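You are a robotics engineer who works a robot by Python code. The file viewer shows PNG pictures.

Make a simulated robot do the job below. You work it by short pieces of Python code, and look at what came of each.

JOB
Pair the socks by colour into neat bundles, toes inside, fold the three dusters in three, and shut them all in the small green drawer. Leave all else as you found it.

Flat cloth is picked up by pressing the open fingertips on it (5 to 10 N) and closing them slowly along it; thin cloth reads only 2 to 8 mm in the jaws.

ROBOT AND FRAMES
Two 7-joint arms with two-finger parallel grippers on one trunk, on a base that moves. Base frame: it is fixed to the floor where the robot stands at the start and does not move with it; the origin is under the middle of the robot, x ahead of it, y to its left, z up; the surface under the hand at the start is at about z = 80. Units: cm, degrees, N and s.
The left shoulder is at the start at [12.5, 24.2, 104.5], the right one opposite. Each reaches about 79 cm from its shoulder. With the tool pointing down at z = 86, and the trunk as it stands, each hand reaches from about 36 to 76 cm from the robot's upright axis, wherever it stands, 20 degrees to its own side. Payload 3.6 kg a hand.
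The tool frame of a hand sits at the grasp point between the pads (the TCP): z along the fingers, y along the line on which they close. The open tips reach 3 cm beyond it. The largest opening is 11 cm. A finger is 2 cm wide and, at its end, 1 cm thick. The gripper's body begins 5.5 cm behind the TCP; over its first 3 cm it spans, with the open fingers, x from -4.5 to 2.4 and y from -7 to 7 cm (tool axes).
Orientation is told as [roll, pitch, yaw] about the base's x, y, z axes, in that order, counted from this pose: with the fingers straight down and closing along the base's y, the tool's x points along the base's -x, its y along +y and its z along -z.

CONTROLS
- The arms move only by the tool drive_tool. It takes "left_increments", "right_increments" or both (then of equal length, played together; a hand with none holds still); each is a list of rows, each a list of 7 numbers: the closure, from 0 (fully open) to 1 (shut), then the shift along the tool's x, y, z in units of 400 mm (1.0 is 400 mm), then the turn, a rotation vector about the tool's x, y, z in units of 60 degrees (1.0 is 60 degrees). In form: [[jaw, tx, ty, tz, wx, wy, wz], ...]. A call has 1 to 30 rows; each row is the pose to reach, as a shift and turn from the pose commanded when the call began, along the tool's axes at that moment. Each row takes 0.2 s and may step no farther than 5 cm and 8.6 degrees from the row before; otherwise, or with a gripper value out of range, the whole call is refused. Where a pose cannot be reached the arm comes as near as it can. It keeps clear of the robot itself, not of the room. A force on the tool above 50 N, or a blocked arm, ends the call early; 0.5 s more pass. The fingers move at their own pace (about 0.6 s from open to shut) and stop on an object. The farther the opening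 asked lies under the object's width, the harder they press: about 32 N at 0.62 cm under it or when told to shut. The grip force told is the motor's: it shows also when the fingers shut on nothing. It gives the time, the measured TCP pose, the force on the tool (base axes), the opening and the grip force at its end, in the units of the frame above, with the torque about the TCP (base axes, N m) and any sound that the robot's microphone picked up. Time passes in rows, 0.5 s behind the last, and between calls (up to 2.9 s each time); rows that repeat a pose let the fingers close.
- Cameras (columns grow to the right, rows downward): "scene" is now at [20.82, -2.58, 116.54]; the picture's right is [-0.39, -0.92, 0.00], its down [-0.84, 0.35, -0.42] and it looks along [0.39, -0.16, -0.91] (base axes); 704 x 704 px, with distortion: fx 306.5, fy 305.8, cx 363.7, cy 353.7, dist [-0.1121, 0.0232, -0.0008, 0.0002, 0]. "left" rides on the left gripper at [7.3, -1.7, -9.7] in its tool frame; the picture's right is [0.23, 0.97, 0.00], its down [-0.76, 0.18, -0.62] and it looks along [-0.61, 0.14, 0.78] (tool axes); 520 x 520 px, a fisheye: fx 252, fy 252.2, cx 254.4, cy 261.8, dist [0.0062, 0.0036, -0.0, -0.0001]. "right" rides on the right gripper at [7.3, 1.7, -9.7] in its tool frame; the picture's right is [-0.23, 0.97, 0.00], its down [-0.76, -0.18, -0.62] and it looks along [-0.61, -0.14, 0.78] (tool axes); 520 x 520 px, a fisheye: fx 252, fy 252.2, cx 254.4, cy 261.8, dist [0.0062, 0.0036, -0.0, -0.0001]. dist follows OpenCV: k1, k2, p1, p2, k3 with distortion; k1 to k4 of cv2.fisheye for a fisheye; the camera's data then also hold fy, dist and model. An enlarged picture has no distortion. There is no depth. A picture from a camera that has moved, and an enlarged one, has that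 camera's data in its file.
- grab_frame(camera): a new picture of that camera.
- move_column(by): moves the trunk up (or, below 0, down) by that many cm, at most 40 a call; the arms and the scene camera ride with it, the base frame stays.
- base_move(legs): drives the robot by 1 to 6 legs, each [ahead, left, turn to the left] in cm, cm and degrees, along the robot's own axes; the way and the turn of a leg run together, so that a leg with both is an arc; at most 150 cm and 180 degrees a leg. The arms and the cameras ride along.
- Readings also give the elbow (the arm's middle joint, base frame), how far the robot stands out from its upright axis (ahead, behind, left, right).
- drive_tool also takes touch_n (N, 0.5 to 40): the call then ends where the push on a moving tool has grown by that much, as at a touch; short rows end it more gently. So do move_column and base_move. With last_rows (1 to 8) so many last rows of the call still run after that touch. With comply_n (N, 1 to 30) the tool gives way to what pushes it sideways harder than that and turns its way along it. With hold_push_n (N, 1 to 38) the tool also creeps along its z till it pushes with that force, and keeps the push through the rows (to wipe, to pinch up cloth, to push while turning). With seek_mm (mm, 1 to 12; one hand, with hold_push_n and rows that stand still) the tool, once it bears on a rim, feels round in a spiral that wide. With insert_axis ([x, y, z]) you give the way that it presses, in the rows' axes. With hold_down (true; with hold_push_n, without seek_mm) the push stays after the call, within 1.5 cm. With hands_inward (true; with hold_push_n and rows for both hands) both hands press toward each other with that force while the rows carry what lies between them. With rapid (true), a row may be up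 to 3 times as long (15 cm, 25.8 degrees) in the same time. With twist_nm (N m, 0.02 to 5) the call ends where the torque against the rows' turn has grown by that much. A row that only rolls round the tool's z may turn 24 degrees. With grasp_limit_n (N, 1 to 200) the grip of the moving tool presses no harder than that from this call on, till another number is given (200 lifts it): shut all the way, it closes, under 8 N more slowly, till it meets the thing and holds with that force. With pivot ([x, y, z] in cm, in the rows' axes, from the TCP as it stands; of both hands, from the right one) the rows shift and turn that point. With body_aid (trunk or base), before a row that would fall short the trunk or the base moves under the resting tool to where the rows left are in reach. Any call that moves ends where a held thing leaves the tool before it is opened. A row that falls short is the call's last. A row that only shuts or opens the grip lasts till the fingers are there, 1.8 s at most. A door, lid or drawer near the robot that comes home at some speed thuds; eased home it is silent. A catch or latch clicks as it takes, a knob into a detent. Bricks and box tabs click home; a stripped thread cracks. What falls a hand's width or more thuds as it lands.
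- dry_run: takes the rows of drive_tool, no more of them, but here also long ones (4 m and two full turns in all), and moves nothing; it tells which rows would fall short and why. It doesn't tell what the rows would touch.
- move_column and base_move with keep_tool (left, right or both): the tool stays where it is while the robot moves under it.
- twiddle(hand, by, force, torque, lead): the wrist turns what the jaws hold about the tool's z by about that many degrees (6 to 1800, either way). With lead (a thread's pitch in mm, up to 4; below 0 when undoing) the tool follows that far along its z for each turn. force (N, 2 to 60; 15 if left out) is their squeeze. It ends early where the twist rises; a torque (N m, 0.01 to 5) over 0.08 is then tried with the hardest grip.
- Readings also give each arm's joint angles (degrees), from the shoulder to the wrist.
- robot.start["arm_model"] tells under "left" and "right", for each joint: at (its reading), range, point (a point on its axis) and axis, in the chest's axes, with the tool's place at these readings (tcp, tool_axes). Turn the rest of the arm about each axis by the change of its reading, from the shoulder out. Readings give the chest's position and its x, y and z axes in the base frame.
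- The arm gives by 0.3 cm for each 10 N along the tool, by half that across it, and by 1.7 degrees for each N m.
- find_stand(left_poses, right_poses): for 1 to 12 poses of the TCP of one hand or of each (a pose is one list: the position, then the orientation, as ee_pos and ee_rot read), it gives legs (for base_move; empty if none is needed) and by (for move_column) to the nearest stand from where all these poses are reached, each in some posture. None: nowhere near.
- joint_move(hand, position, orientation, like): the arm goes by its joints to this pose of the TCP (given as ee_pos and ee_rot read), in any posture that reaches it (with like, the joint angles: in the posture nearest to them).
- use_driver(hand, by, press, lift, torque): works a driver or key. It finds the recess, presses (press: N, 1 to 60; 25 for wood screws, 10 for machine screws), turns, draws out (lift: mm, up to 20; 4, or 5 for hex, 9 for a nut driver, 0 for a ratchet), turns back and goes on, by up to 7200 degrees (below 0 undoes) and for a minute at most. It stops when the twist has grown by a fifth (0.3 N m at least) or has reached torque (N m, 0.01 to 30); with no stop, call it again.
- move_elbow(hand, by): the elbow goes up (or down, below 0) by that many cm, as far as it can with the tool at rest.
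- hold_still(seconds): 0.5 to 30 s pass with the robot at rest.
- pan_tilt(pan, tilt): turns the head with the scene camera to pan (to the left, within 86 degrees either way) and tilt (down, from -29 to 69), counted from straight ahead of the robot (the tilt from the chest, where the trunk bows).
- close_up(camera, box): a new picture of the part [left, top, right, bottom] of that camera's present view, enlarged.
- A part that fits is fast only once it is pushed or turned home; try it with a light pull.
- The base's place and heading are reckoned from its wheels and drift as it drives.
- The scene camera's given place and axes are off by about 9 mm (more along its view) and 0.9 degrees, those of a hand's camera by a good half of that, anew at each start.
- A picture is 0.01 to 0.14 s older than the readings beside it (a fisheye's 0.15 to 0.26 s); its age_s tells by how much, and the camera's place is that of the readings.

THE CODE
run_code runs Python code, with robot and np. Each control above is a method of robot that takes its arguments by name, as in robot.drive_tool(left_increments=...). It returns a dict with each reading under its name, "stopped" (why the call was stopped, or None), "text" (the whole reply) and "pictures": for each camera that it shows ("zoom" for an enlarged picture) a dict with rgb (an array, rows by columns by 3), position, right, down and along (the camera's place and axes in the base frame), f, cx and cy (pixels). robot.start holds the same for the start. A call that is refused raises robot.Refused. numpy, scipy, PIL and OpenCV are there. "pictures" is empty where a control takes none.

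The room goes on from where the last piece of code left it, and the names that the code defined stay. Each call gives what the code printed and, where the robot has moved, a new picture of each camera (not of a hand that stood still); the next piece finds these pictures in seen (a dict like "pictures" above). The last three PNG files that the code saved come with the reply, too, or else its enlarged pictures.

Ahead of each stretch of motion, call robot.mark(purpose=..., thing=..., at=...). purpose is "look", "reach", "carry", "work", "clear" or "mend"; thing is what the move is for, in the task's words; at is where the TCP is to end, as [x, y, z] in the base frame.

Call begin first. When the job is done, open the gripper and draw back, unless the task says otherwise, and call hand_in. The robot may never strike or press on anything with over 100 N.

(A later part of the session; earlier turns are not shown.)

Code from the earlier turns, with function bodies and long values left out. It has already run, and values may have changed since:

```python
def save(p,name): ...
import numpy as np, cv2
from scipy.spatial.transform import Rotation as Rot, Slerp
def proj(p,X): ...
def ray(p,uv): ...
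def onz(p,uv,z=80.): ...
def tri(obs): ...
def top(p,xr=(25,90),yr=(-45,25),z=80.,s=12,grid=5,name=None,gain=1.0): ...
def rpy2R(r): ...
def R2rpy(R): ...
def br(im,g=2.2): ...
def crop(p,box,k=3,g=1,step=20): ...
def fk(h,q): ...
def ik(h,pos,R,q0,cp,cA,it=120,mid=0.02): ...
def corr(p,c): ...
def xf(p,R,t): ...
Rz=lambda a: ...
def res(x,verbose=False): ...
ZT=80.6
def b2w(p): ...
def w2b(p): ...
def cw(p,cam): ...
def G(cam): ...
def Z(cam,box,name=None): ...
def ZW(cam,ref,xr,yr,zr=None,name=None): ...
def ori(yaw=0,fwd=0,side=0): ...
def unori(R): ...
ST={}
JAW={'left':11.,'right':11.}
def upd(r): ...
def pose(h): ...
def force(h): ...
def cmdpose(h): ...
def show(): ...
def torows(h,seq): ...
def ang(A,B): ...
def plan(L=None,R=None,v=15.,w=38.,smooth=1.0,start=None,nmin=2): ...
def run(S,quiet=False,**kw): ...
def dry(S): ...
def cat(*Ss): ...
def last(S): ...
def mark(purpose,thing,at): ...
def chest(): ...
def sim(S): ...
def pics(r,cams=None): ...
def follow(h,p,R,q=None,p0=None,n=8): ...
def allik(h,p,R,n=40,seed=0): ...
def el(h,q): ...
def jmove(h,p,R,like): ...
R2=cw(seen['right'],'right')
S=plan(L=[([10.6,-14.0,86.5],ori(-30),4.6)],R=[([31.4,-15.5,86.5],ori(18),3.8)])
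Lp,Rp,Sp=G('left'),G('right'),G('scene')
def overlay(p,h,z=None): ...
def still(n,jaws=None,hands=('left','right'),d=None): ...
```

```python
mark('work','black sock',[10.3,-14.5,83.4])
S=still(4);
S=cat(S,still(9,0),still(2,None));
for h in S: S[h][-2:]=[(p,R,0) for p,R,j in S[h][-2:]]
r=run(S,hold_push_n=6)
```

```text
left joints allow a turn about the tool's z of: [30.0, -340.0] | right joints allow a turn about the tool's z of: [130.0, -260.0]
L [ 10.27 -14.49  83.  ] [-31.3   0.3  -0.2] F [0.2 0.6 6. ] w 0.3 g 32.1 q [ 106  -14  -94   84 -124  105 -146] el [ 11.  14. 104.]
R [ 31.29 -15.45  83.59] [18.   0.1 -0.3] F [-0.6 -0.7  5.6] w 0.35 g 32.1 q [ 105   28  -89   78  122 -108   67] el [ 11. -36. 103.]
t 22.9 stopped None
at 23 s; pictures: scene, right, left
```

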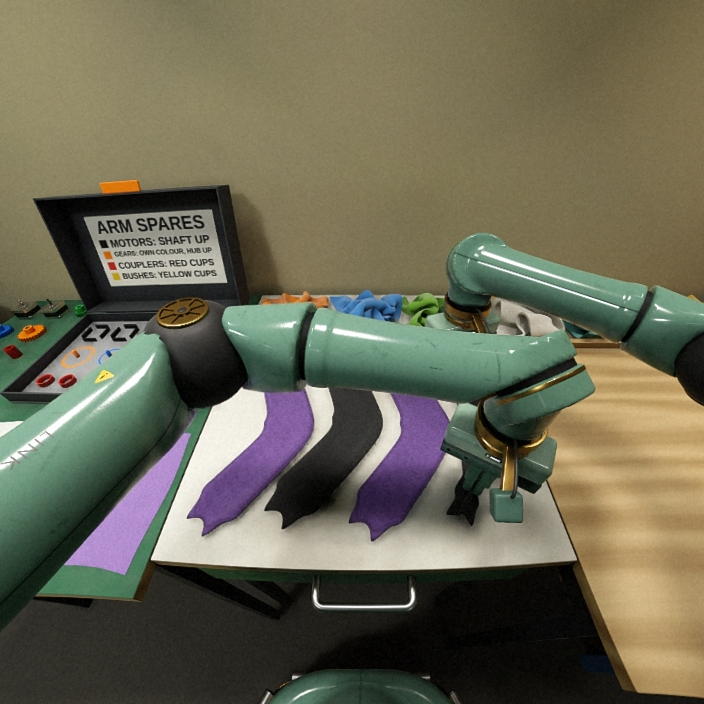

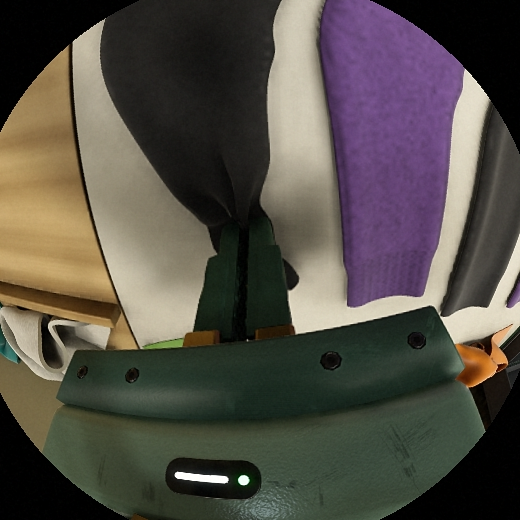

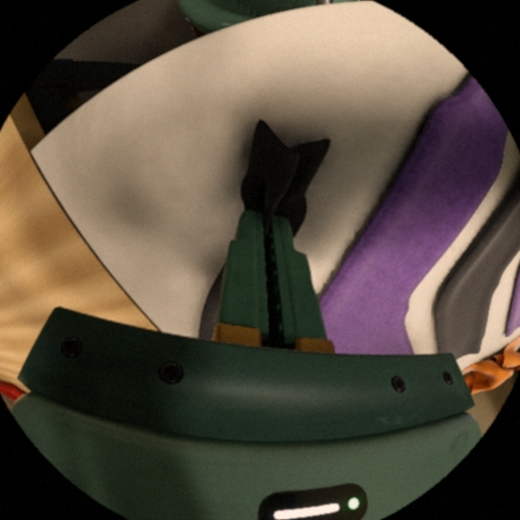

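```python
mark('carry','black sock',[10.3,4,90])
S=plan(L=[([10.3,-14.0,91],),([10.3,3.5,91],ori(-35))],R=[([31.3,-15.0,91.6],),([31.4,0.5,91.6],ori(14))],v=[10,13])
dry(S);r=run(S)
```

```text
dry 13 rows: every row is in reach
left joints allow a turn about the tool's z of: [20.0, -350.0] | right joints allow a turn about the tool's z of: [110.0, -280.0]
L [10.31  3.48 90.95] [-35.    0.    0.2] F [ 0.2  0.1 -0.3] w 0.3 g 31.9 q [ 115   19  -87  118 -117  112 -152] el [ 12.  32. 109.]
R [31.42  0.48 91.5 ] [14.1 -0.   0.1] F [-0.2 -0.3 -0.1] w 0.35 g 31.6 q [ 115    2  -91   58  135 -114   79] el [ 13. -22. 108.]
t 27.5 stopped None
at 28 s; pictures: scene, right, left
```

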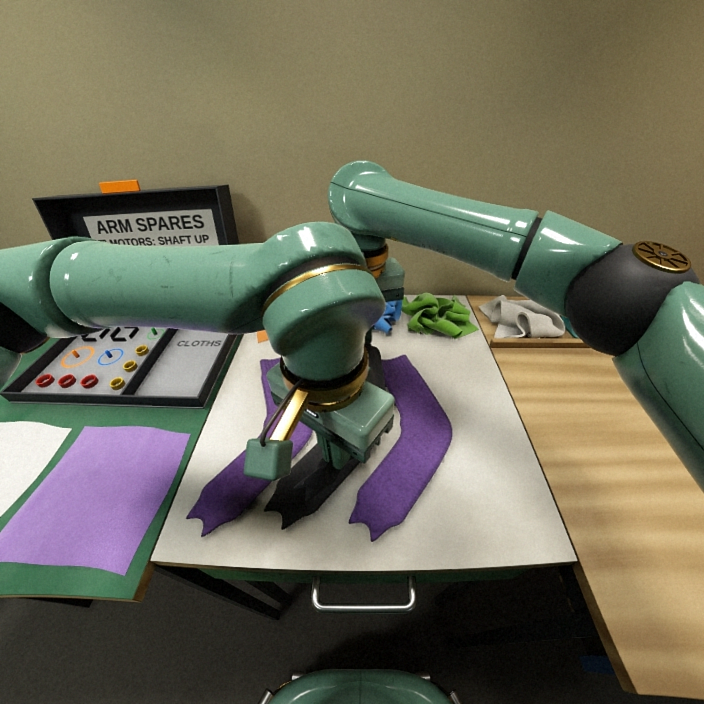

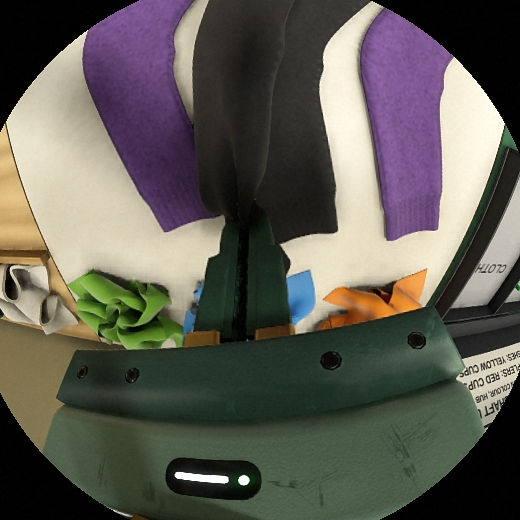

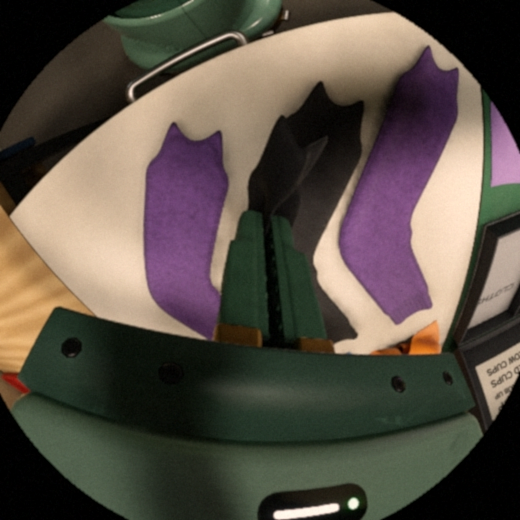

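```python
def grab3():
    global Lp,Rp,Sp
    Lp,Rp,Sp=G('left'),G('right'),G('scene')
grab3()
a=top(Lp,(-2,42),(-15,25),ZT+.3,14,gain=1.5);b=top(Rp,(-2,42),(-15,25),ZT+.8,14,gain=1.5);save(np.hstack([a,b]),'a.png')
z=Z('right',[120,0,400,280]);save(br(z['rgb'],1.8),'b.png')
```

```text
at 28 s; pictures: a.png, b.png
```

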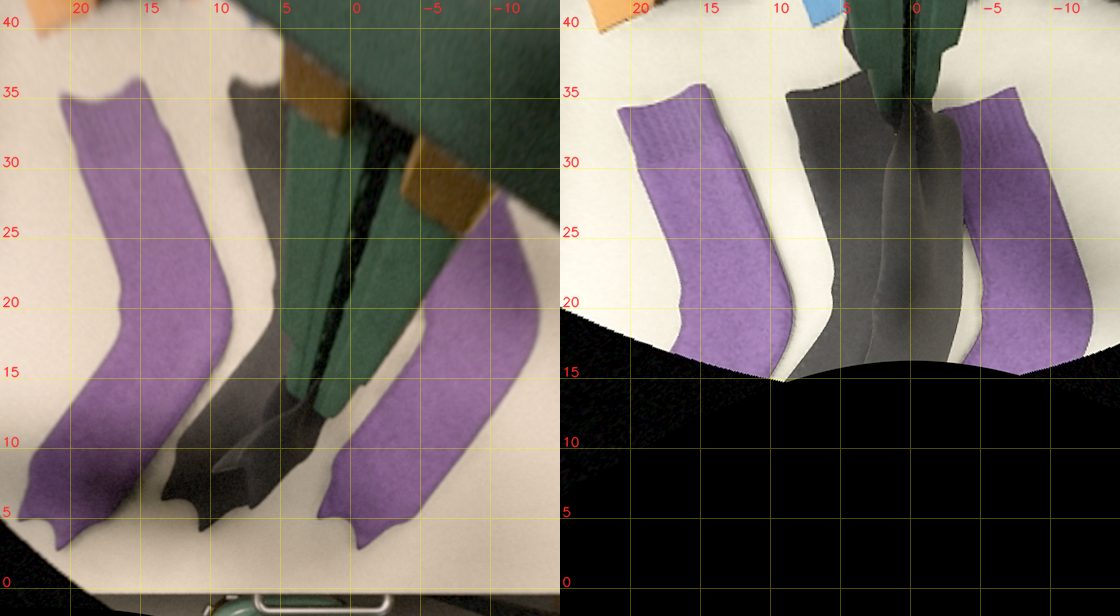

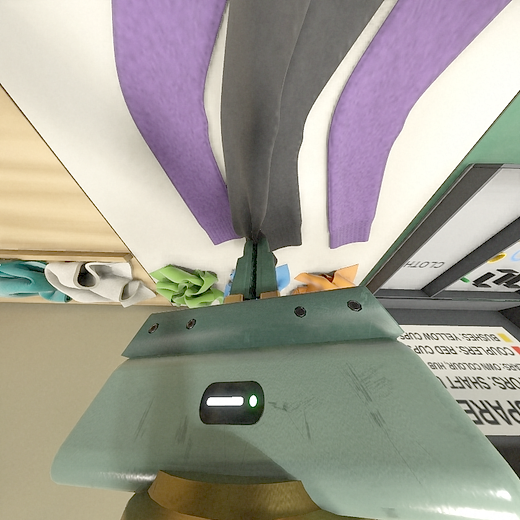

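```python
mark('carry','black sock',[10.3,7.5,83.9])
S=plan(L=[([10.3,3.2,88],),([10.3,5.5,85.3],),([10.3,7.6,83.9],ori(-36))],R=[([31.4,0.2,88.6],),([31.4,2.3,85.9],),([31.5,4.4,84.5],ori(14))],v=7)
r=run(S)
```

```text
left joints allow a turn about the tool's z of: [30.0, -350.0] | right joints allow a turn about the tool's z of: [110.0, -250.0]
L [10.26  7.56 83.92] [-35.9  -0.1   0.1] F [-0.  -0.1  0.1] w 0.3 g 31.6 q [ 108   27  -94  124 -124  105 -151] el [ 11.  36. 105.]
R [31.53  4.4  84.41] [13.6 -0.1  0.2] F [-0.3 -0.2  0.1] w 0.35 g 32.5 q [ 107   -6  -92   49  126 -107   75] el [ 13. -17. 104.]
t 29.8 stopped None
at 30 s; pictures: scene, right, left
```

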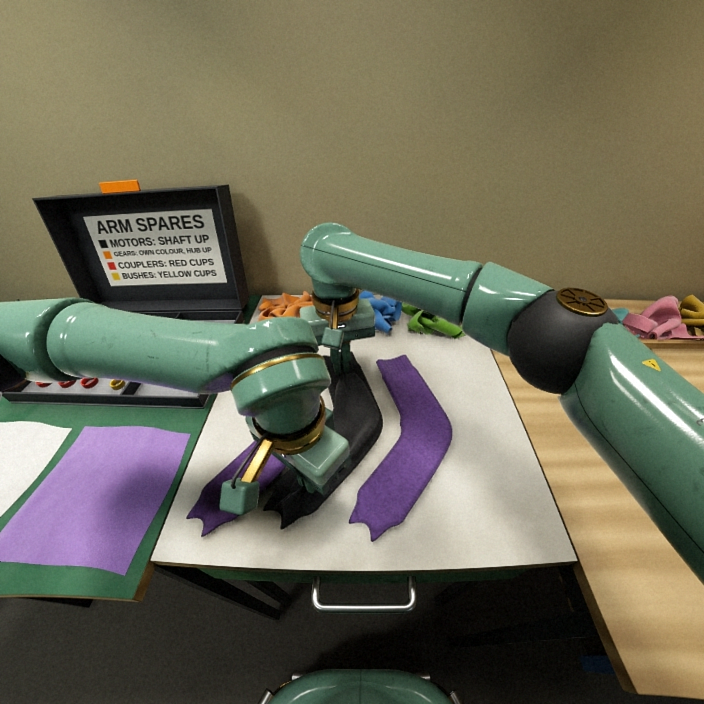

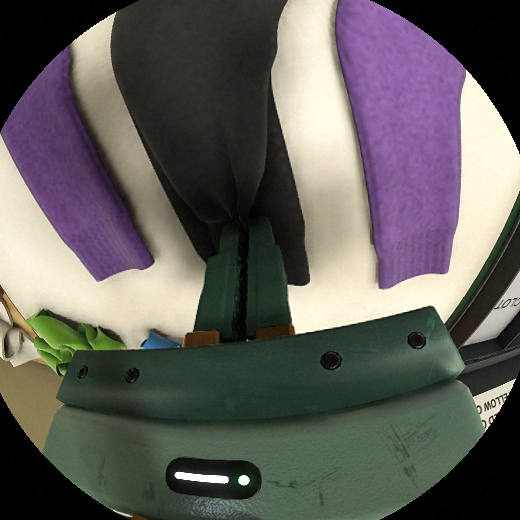

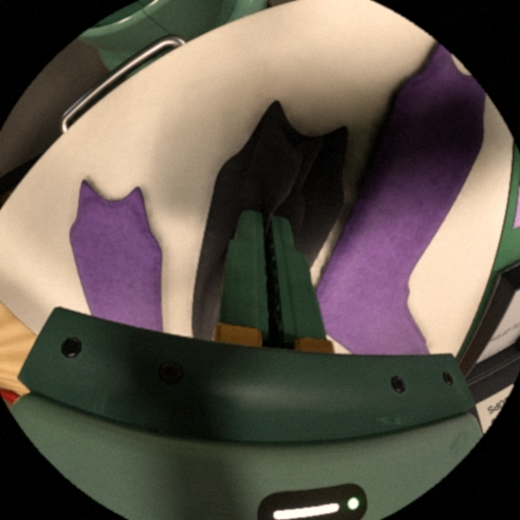

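```python
mark('clear','black sock',[10.3,7.6,90])
S=still(7,{'left':4.8,'right':4.0},d=[0,0,-.3])
S=cat(S,plan(L=[([10.3,7.6,90],)],R=[([31.5,4.4,90],)],start=last(S),v=10))
r=run(S)
grab3()
a=top(Lp,(-2,42),(-15,25),ZT+.6,14,gain=1.8);b=top(Rp,(-2,42),(-15,25),ZT+1.2,14,gain=1.8);save(np.hstack([a,b]),'a.png')
```

```text
left joints allow a turn about the tool's z of: [20.0, -360.0] | right joints allow a turn about the tool's z of: [110.0, -270.0]
L [10.35  7.72 90.02] [-35.7  -0.4   0. ] F [-0.1  0.1 -0.1] w 4.8 g 0.0 q [ 114   28  -88  124 -117  111 -155] el [ 11.  37. 108.]
R [31.55  4.39 90.  ] [13.6 -0.4  0.2] F [-0.2 -0.3 -0.2] w 4.03 g 0.0 q [ 112   -6  -90   48  132 -114   78] el [ 12. -17. 107.]
t 38.5 stopped None
at 38 s; pictures: scene, right, left, a.png
```

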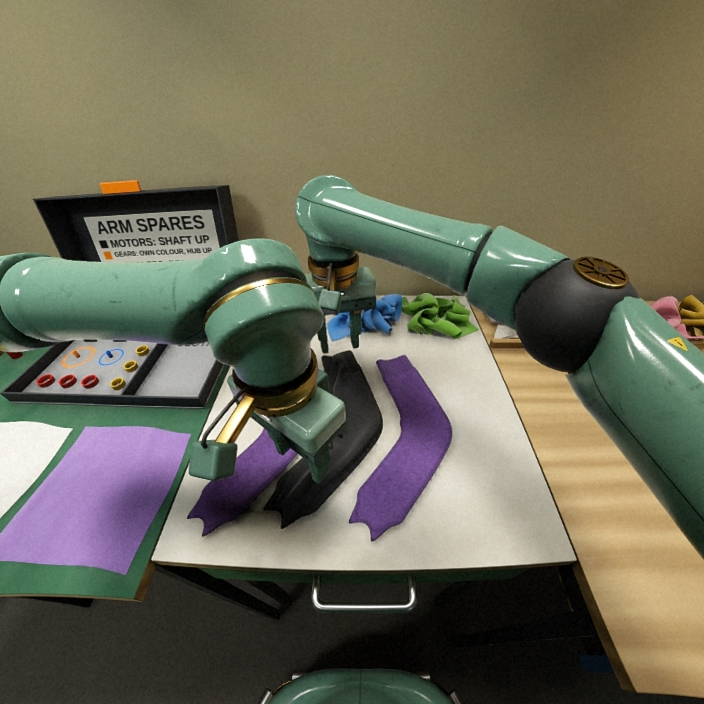

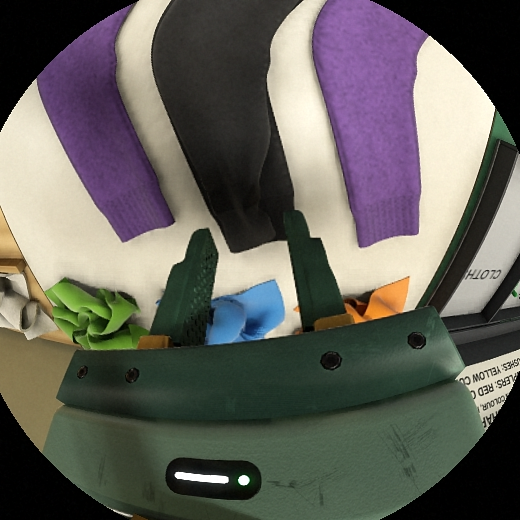

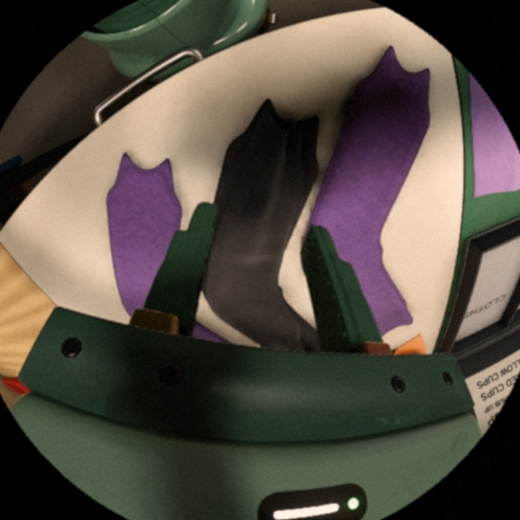

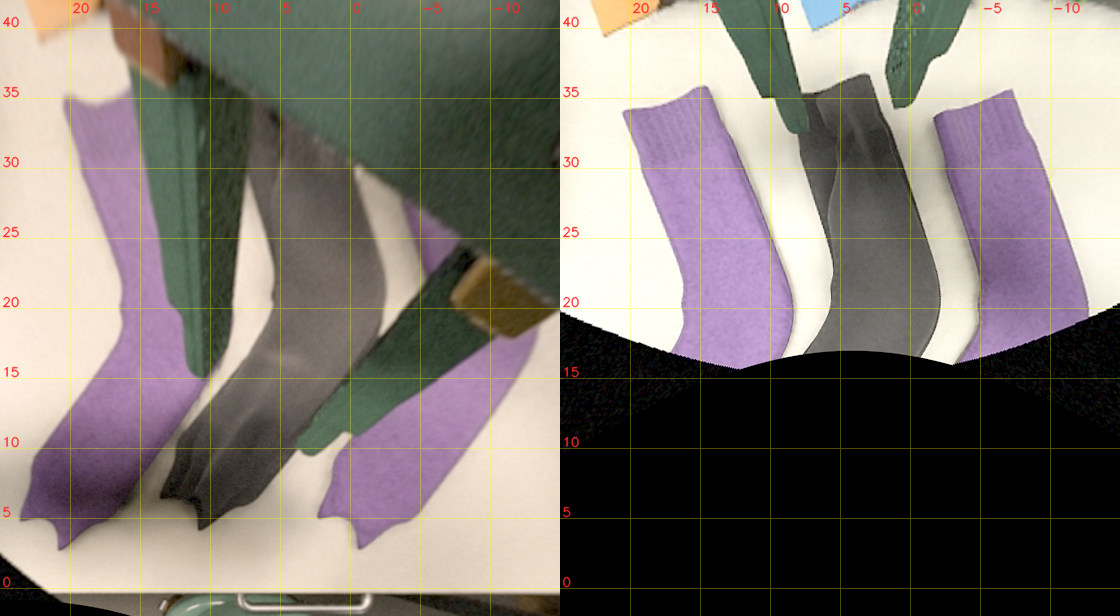

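```python
z=Z('right',[190,150,330,290]);a=br(z['rgb'],2)
z=Z('left',[190,80,350,240]);save(np.hstack([a,br(z['rgb'],2)]),'b.png')
z=Z('scene',[240,330,460,550]);save(br(z['rgb'],1.8),'c.png')
S=plan(L=[([20,22,92],ori(-5)),([30.6,16,88],ori(18),3.2),([30.6,16,83.2],)],R=[([21,1,92],ori(-10)),([9.8,17.5,88],ori(-33),3.6),([9.8,17.5,83.6],)])
sim(S);dry(S);
```

```text
left max err 0.01 q [ 105.   28.  -92.   81. -125.  106. -143.] elbow [ 11.  37. 104.]
right max err 0.01 q [ 120.  -20. -105.   80.  131.  -87.  154.] elbow [ 10. -10. 110.]
dry 17 rows: every row is in reach
at 38 s; pictures: scene, b.png, c.png
```

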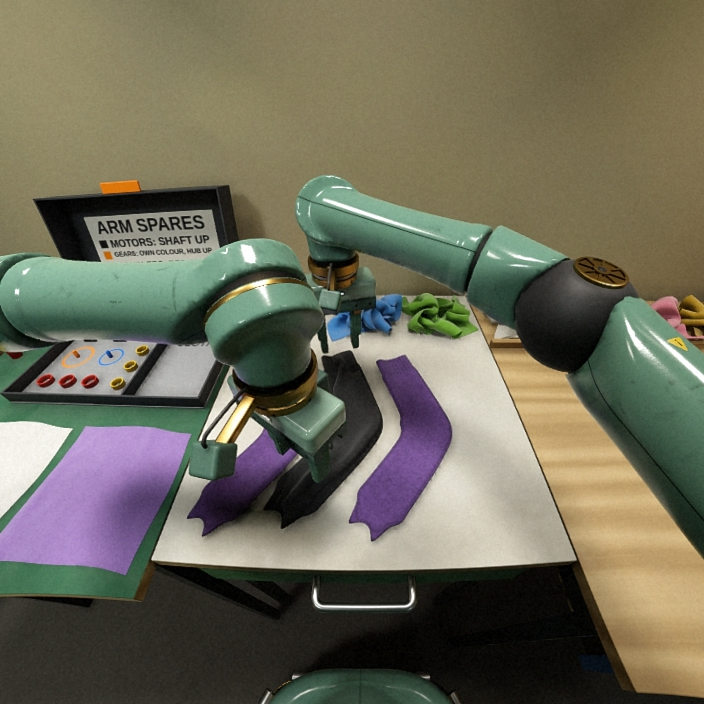

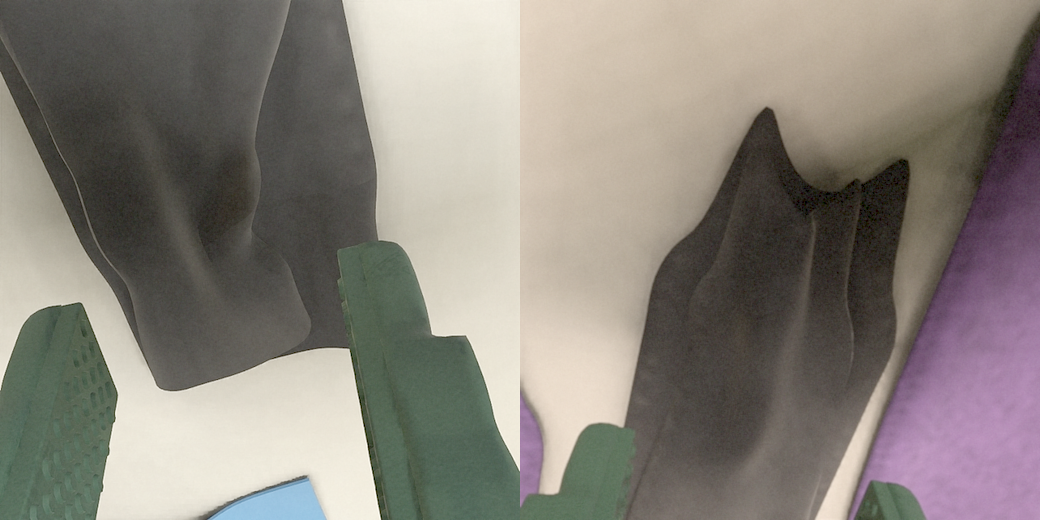

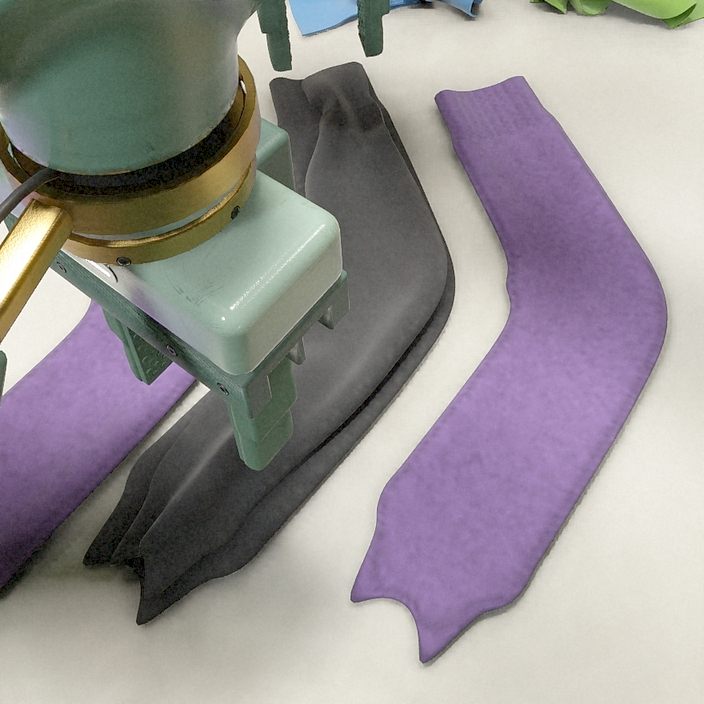

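```python
mark('reach','purple sock',[30.6,16.2,86])
S=plan(L=[([20,23,92],ori(-5)),([30.6,16.2,88.5],ori(18),2.9),([30.6,16.2,85.8],)],R=[([21,1,92],ori(-10)),([9.6,17.6,88.5],ori(-33),3.2),([9.6,17.6,86.2],)],v=[18,18,10])
r=run(S);grab3()
save(cv2.resize(np.hstack([overlay(Lp,'left',ZT+.3),overlay(Rp,'right')]),None,fx=1.3,fy=1.3),'a.png')
```

```text
left joints allow a turn about the tool's z of: [30.0, -330.0] | right joints allow a turn about the tool's z of: [30.0, -360.0]
L [30.59 16.14 85.8 ] [17.7  0.3 -0.1] F [-0.1 -0.1  0.1] w 3.1 g 0.0 q [ 108   29  -92   81 -123  108 -144] el [ 11.  37. 105.]
R [ 9.59 17.54 86.06] [-32.8   0.   -0.4] F [-0.2  0.   0. ] w 3.12 g 0.1 q [ 124  -20 -104   80  136  -89  154] el [  9. -10. 112.]
t 42.0 stopped None
at 42 s; pictures: scene, right, left, a.png
```

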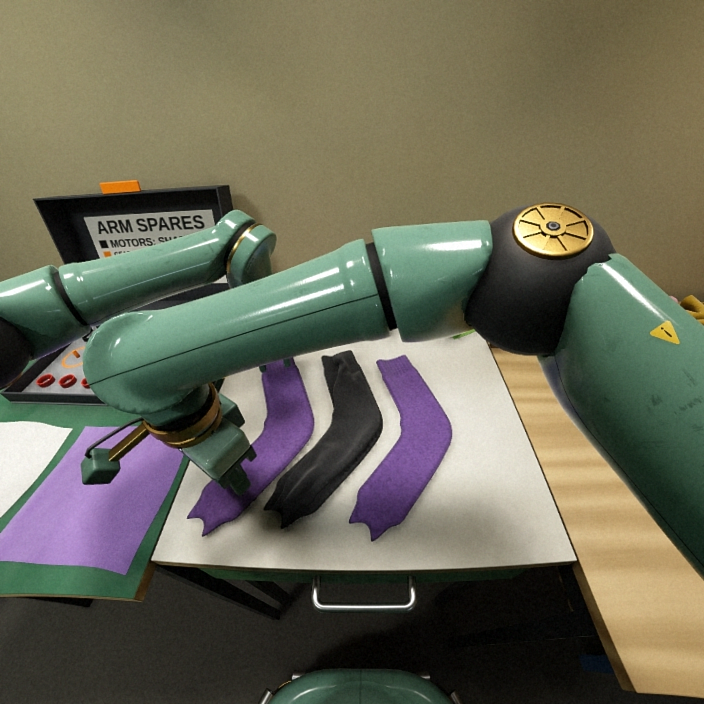

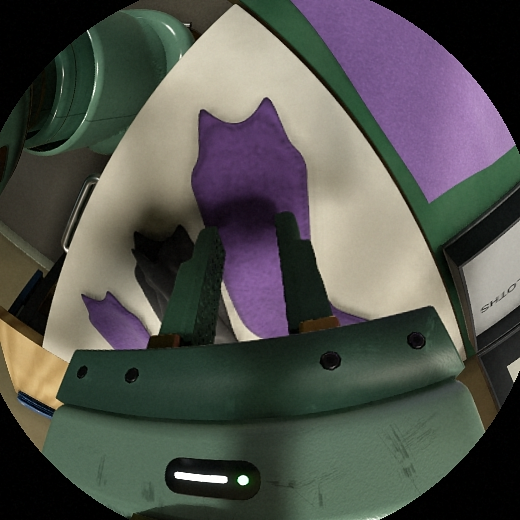

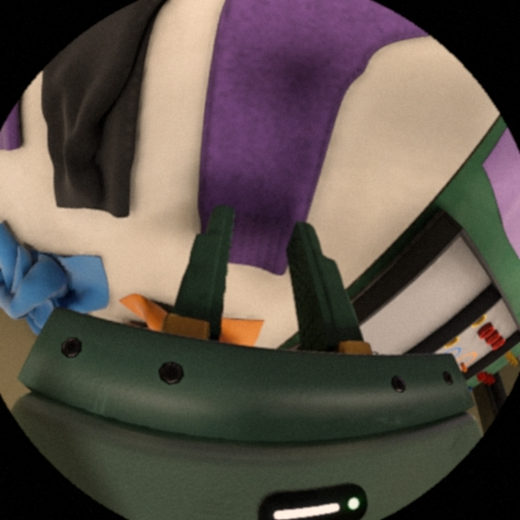

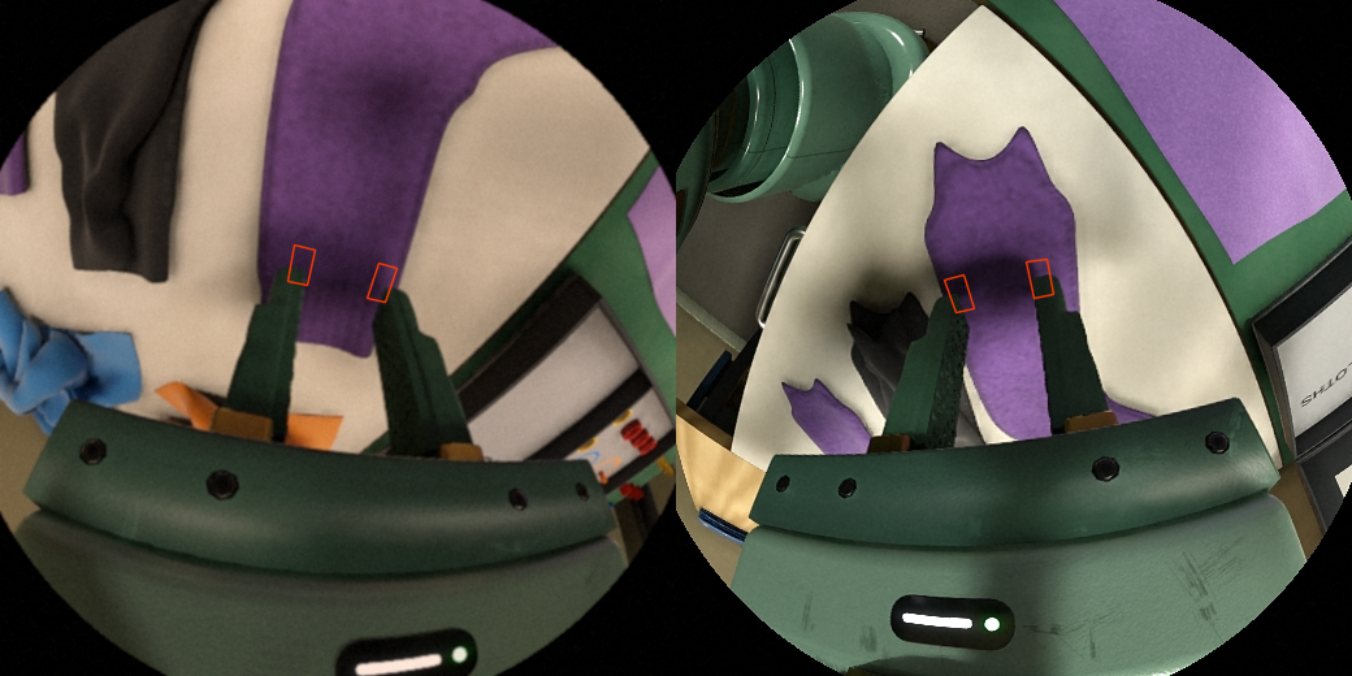

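```python
def pinch(hands=('left','right'),n0=5,n=7,push=6,d=None):
    S=cat(still(n0,None,hands),still(n,0,hands,d))
    for h in S: S[h]+= [S[h][-1]]
    return run(S,hold_push_n=push)
mark('reach','purple sock',[30.75,15.65,83.3])
r=run(plan(L=[([30.75,15.65,83.9],)],R=[([9.8,17.9,84.1],)],v=6),quiet=True)
r=pinch(n0=6)
```

```text
left joints allow a turn about the tool's z of: [30.0, -330.0] | right joints allow a turn about the tool's z of: [20.0, -360.0]
left joints allow a turn about the tool's z of: [30.0, -330.0] | right joints allow a turn about the tool's z of: [20.0, -360.0]
L [30.75 15.58 83.01] [17.7  0.4 -0.2] F [-0.9  0.4  5.7] w 0.3 g 32.2 q [ 105   28  -92   80 -124  105 -143] el [ 11.  37. 104.]
R [ 9.71 17.88 83.52] [-32.9   0.5   0. ] F [-0.2  0.5  5.7] w 0.3 g 32.0 q [ 121  -21 -106   79  132  -86  154] el [  9. -10. 110.]
t 47.6 stopped None
at 48 s; pictures: scene, right, left
```

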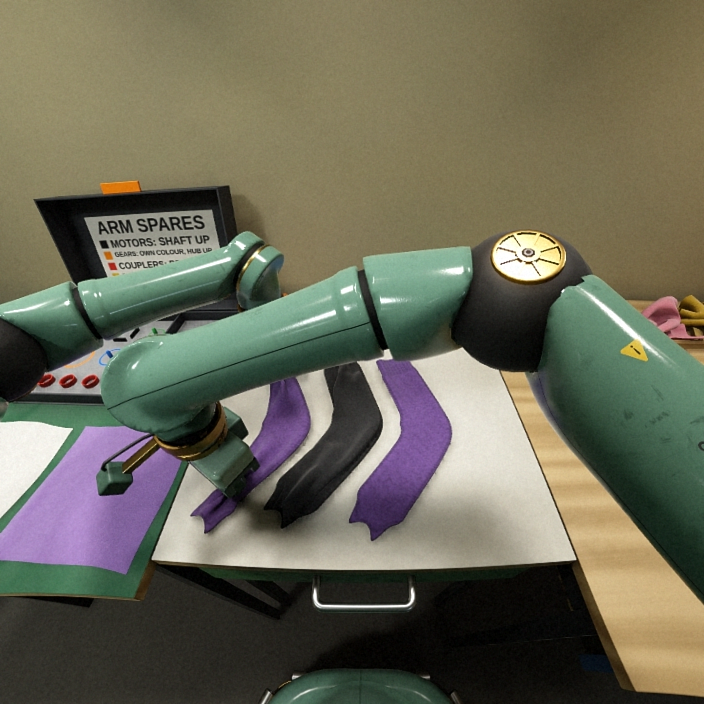

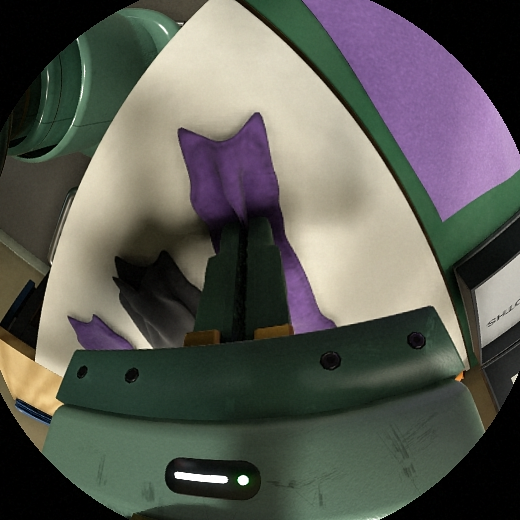

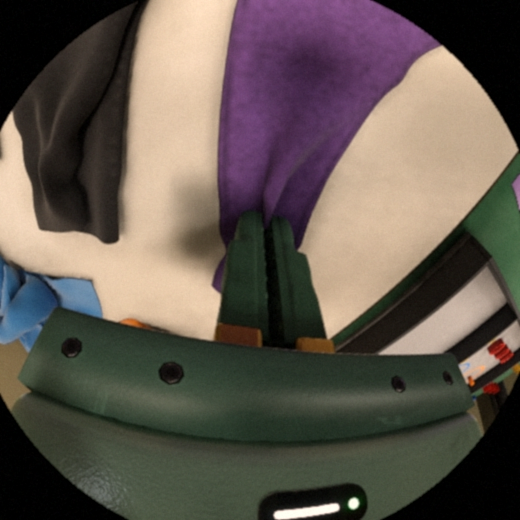

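```python
mark('carry','purple sock',[30.4,-6.45,83.9])
S=plan(L=[([30.75,15.4,92],),([30.4,-10.4,92],ori(17)),([30.4,-10.6,88],),([30.4,-8.5,85.3],),([30.4,-6.45,83.8],)],
       R=[([9.7,17.6,92.5],),([9.7,-7.6,92.5],ori(-34)),([9.7,-7.8,88.5],),([9.7,-5.7,85.8],),([9.7,-3.6,84.3],)],v=[11,14,7,7,6])
d=dry(S)
if 'every row' in d['text']: r=run(S)
```

```text
dry 23 rows: left hand would fall short: row 16 (row 16: joint 2 at its end (1 is at the shoulder); short by 0.7 cm and 0.0 degrees; the last pose is in reach with the trunk moved by -10.0 cm; with body_aid the robot looks for a place from which the rows are in reach)
at 48 s; pictures: scene
```

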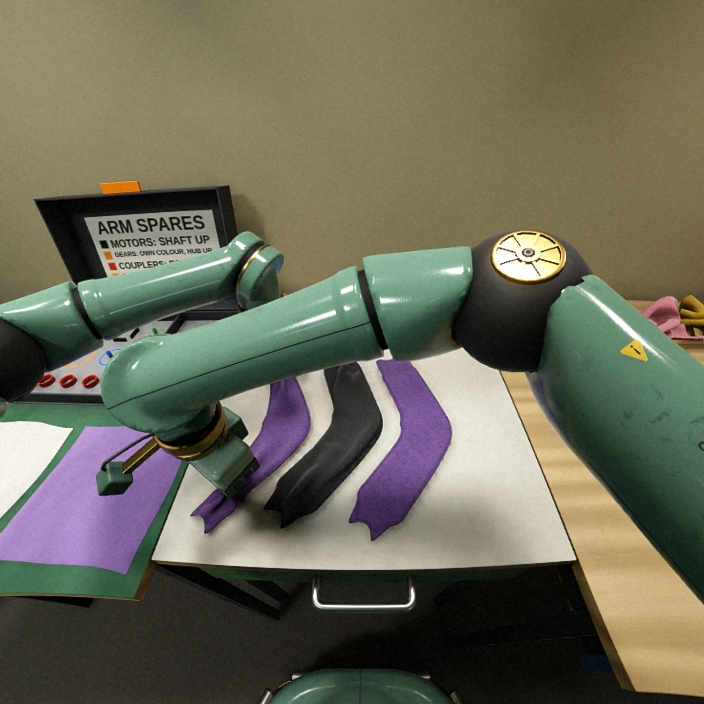

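```python
S=plan(L=[([30.75,15.4,92],),([30.4,-10.4,92],ori(17,8,-8)),([30.4,-10.6,88],),([30.4,-8.5,85.3],ori(17,3,-3)),([30.4,-6.45,83.8],ori(17))],
       R=[([9.7,17.6,92.5],),([9.7,-7.6,92.5],ori(-34)),([9.7,-7.8,88.5],),([9.7,-5.7,85.8],),([9.7,-3.6,84.3],)],v=[11,14,7,7,6])
d=dry(S)
if 'every row' in d['text']: r=run(S)
```

```text
dry 23 rows: every row is in reach
left joints allow a turn about the tool's z of: [30.0, -320.0] | right joints allow a turn about the tool's z of: [70.0, -360.0]
L [30.43 -6.45 83.66] [17.3 -0.3 -0.2] F [-0.2 -0.6  0.9] w 0.3 g 32.3 q [ 106  -11  -92   45 -123  106 -141] el [ 12.  16. 104.]
R [ 9.72 -3.62 84.34] [-33.8  -0.3  -0.2] F [ 0.1 -0.5 -0.2] w 0.3 g 31.9 q [ 123   19 -107  122  122  -86  158] el [ 11. -31. 112.]
t 52.7 stopped None
at 53 s; pictures: scene, right, left
```

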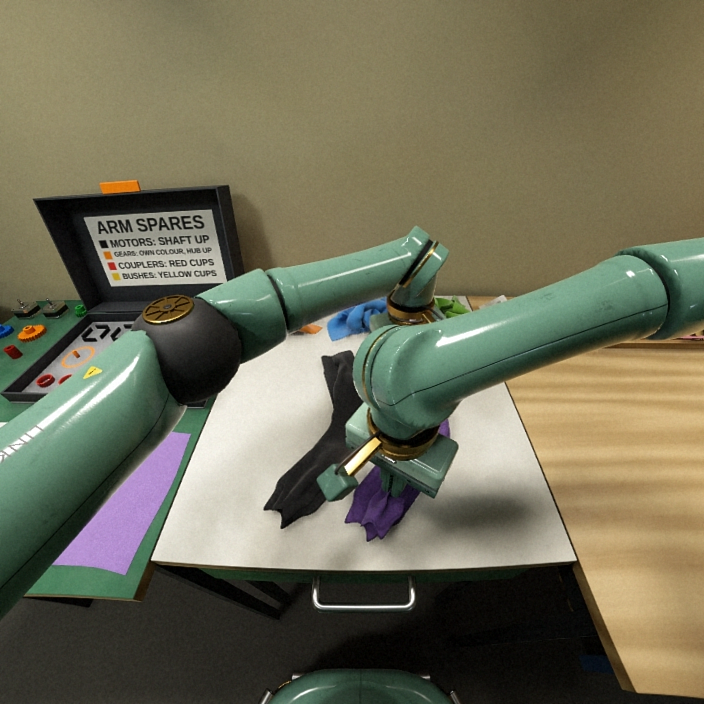

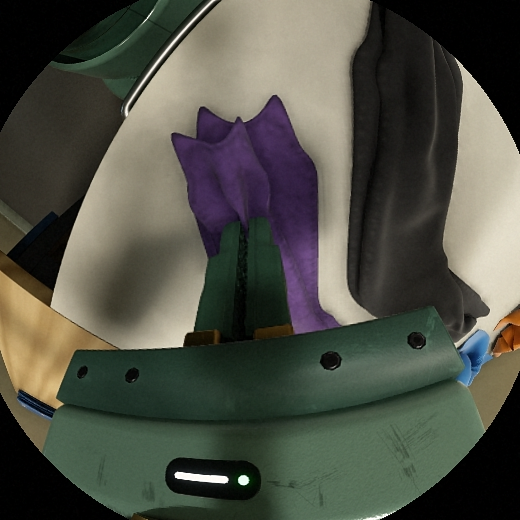

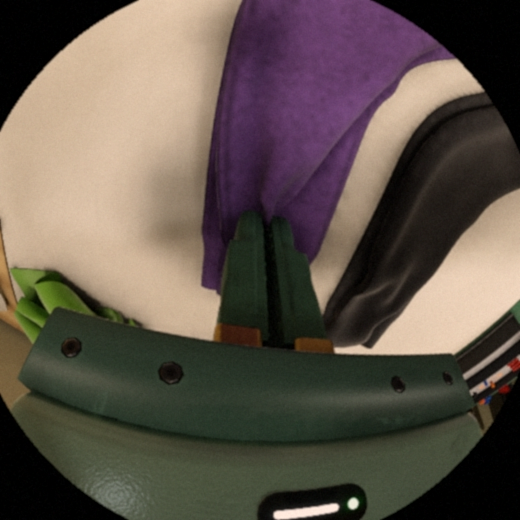

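```python
mark('carry','purple sock',[10.1,-2.7,84])
S=plan(L=[([30.43,-6.6,83.6],)],R=[([10.0,-2.6,84.3],),],v=4)
S=cat(S,plan(L=[([30.43,-6.6,83.45],)],R=[([10.0,-2.6,84.0],)],start=last(S),v=3))
r=run(S,quiet=True)
mark('clear','purple sock',[10.1,-2.7,90])
S=still(6,{'left':3.6,'right':3.8})
S=cat(S,plan(L=[([30.4,-6.6,90],)],R=[([10,-2.6,90],)],start=last(S),v=10))
r=run(S)
grab3()
a=top(Lp,(-2,42),(-20,20),ZT+.6,14,gain=1.5);b=top(Rp,(-2,42),(-20,20),ZT+1.2,14,gain=1.5);save(np.hstack([a,b]),'a.png')
```

```text
left joints allow a turn about the tool's z of: [30.0, -320.0] | right joints allow a turn about the tool's z of: [70.0, -360.0]
left joints allow a turn about the tool's z of: [30.0, -330.0] | right joints allow a turn about the tool's z of: [60.0, -360.0]
L [30.45 -6.56 89.94] [17.4 -0.4 -0.2] F [ 0.5 -0.2 -0.4] w 3.55 g 0.0 q [ 113  -12  -92   43 -120  112 -144] el [ 12.  15. 108.]
R [10.04 -2.62 90.04] [-33.8  -0.3  -0.2] F [-0.1 -0.2 -0.2] w 3.77 g 0.2 q [ 130   18 -104  119  133  -89  156] el [ 10. -31. 116.]
t 58.5 stopped None
at 59 s; pictures: scene, right, left, a.png
```

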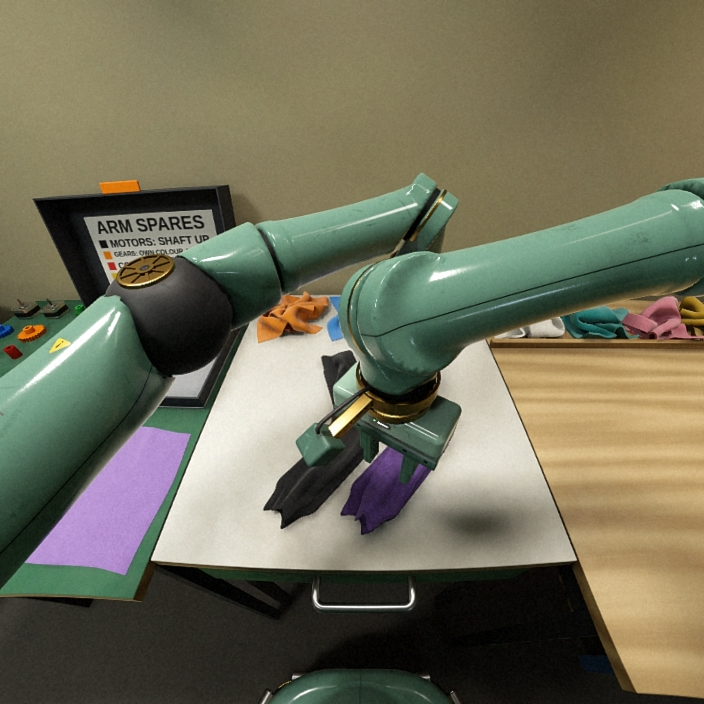

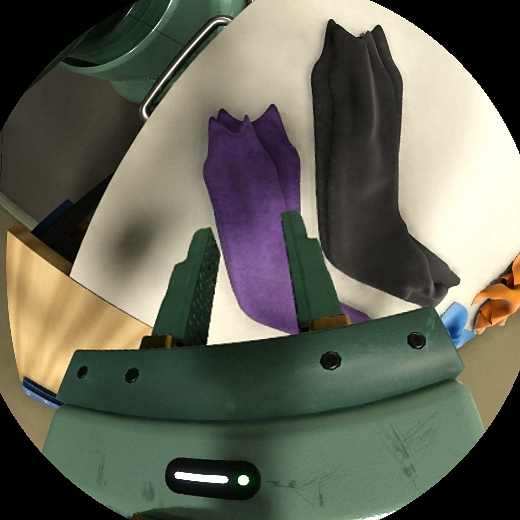

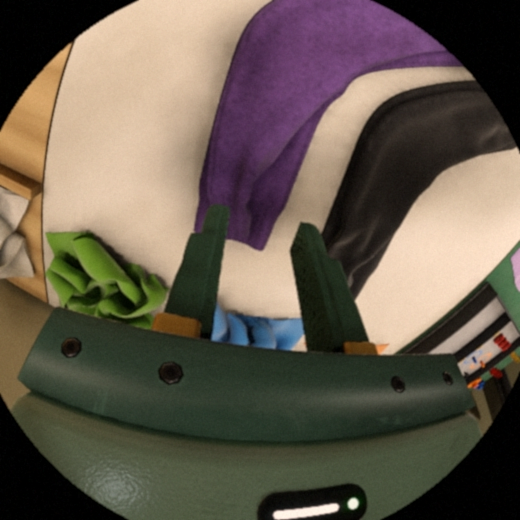

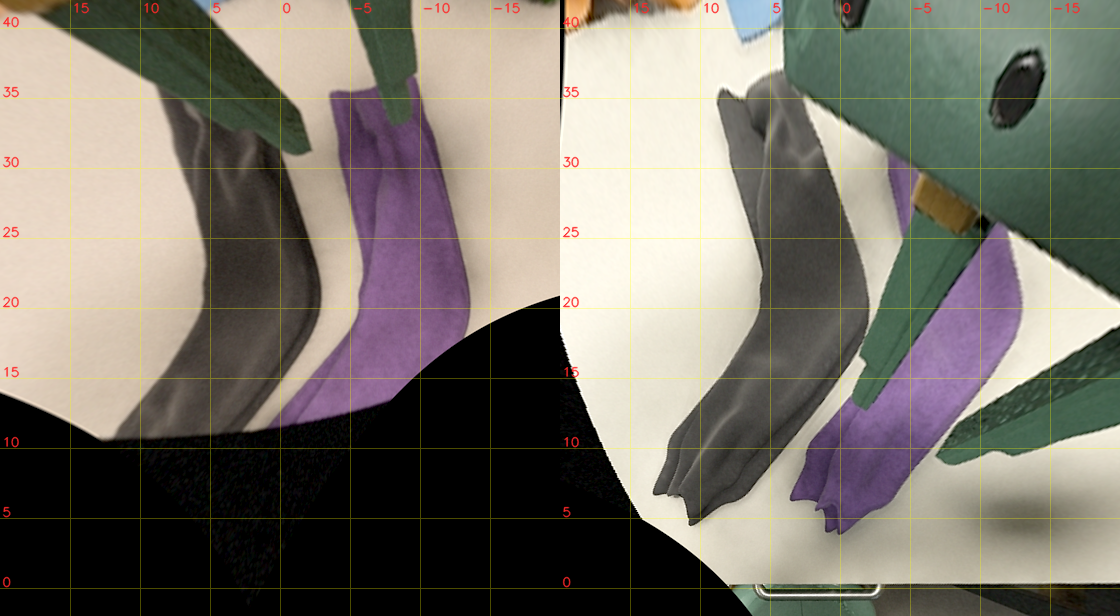

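```python
def dirv(a): return np.array([np.cos(np.radians(a)),np.sin(np.radians(a)),0])
def oria(a,tilt=0,flip=False):
    """closing axis along heading a; fingers lean toward heading a by tilt"""
    R=ori(a+90 if not flip else a-90)
    return Rot.from_rotvec(np.cross([0,0,-1],dirv(a))*np.radians(tilt)).as_matrix()@R
print(oria(-36,10)[:,2],oria(-36,10)[:,1])
mark('reach','purple socks, toes',[6.8,0.5,86.3])
S=plan(L=[([30,8,93],),([20,24,93],ori(45),4.6)],R=[([8.5,-1,89],oria(-36-45),4.6),([6.8,0.5,86.3],oria(-36,4))],w=40)
d=dry(S)
if 'every row' in d['text']:
    r=run(S);grab3()
    save(cv2.resize(overlay(Rp,'right'),None,fx=2,fy=2),'a.png')
```

```text
[ 0.14 -0.1  -0.98] [-0.8   0.58 -0.17]
dry 14 rows: every row is in reach
left joints allow a turn about the tool's z of: [60.0, -310.0] | right joints allow a turn about the tool's z of: [150.0, -300.0]
L [20.06 23.96 93.13] [44.9  0.1 -0. ] F [ 0.1 -0.4  0.1] w 4.45 g 0.1 q [ 115   51  -86  111 -123  121 -116] el [  4.  47. 108.]
R [ 6.75  0.49 86.25] [54.1  3.3 -2.5] F [-0.  -0.1 -0.1] w 4.67 g 0.1 q [ 112   11  -93  122  126 -109   91] el [ 13. -27. 107.]
t 61.7 stopped None
at 62 s; pictures: scene, right, left, a.png
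```

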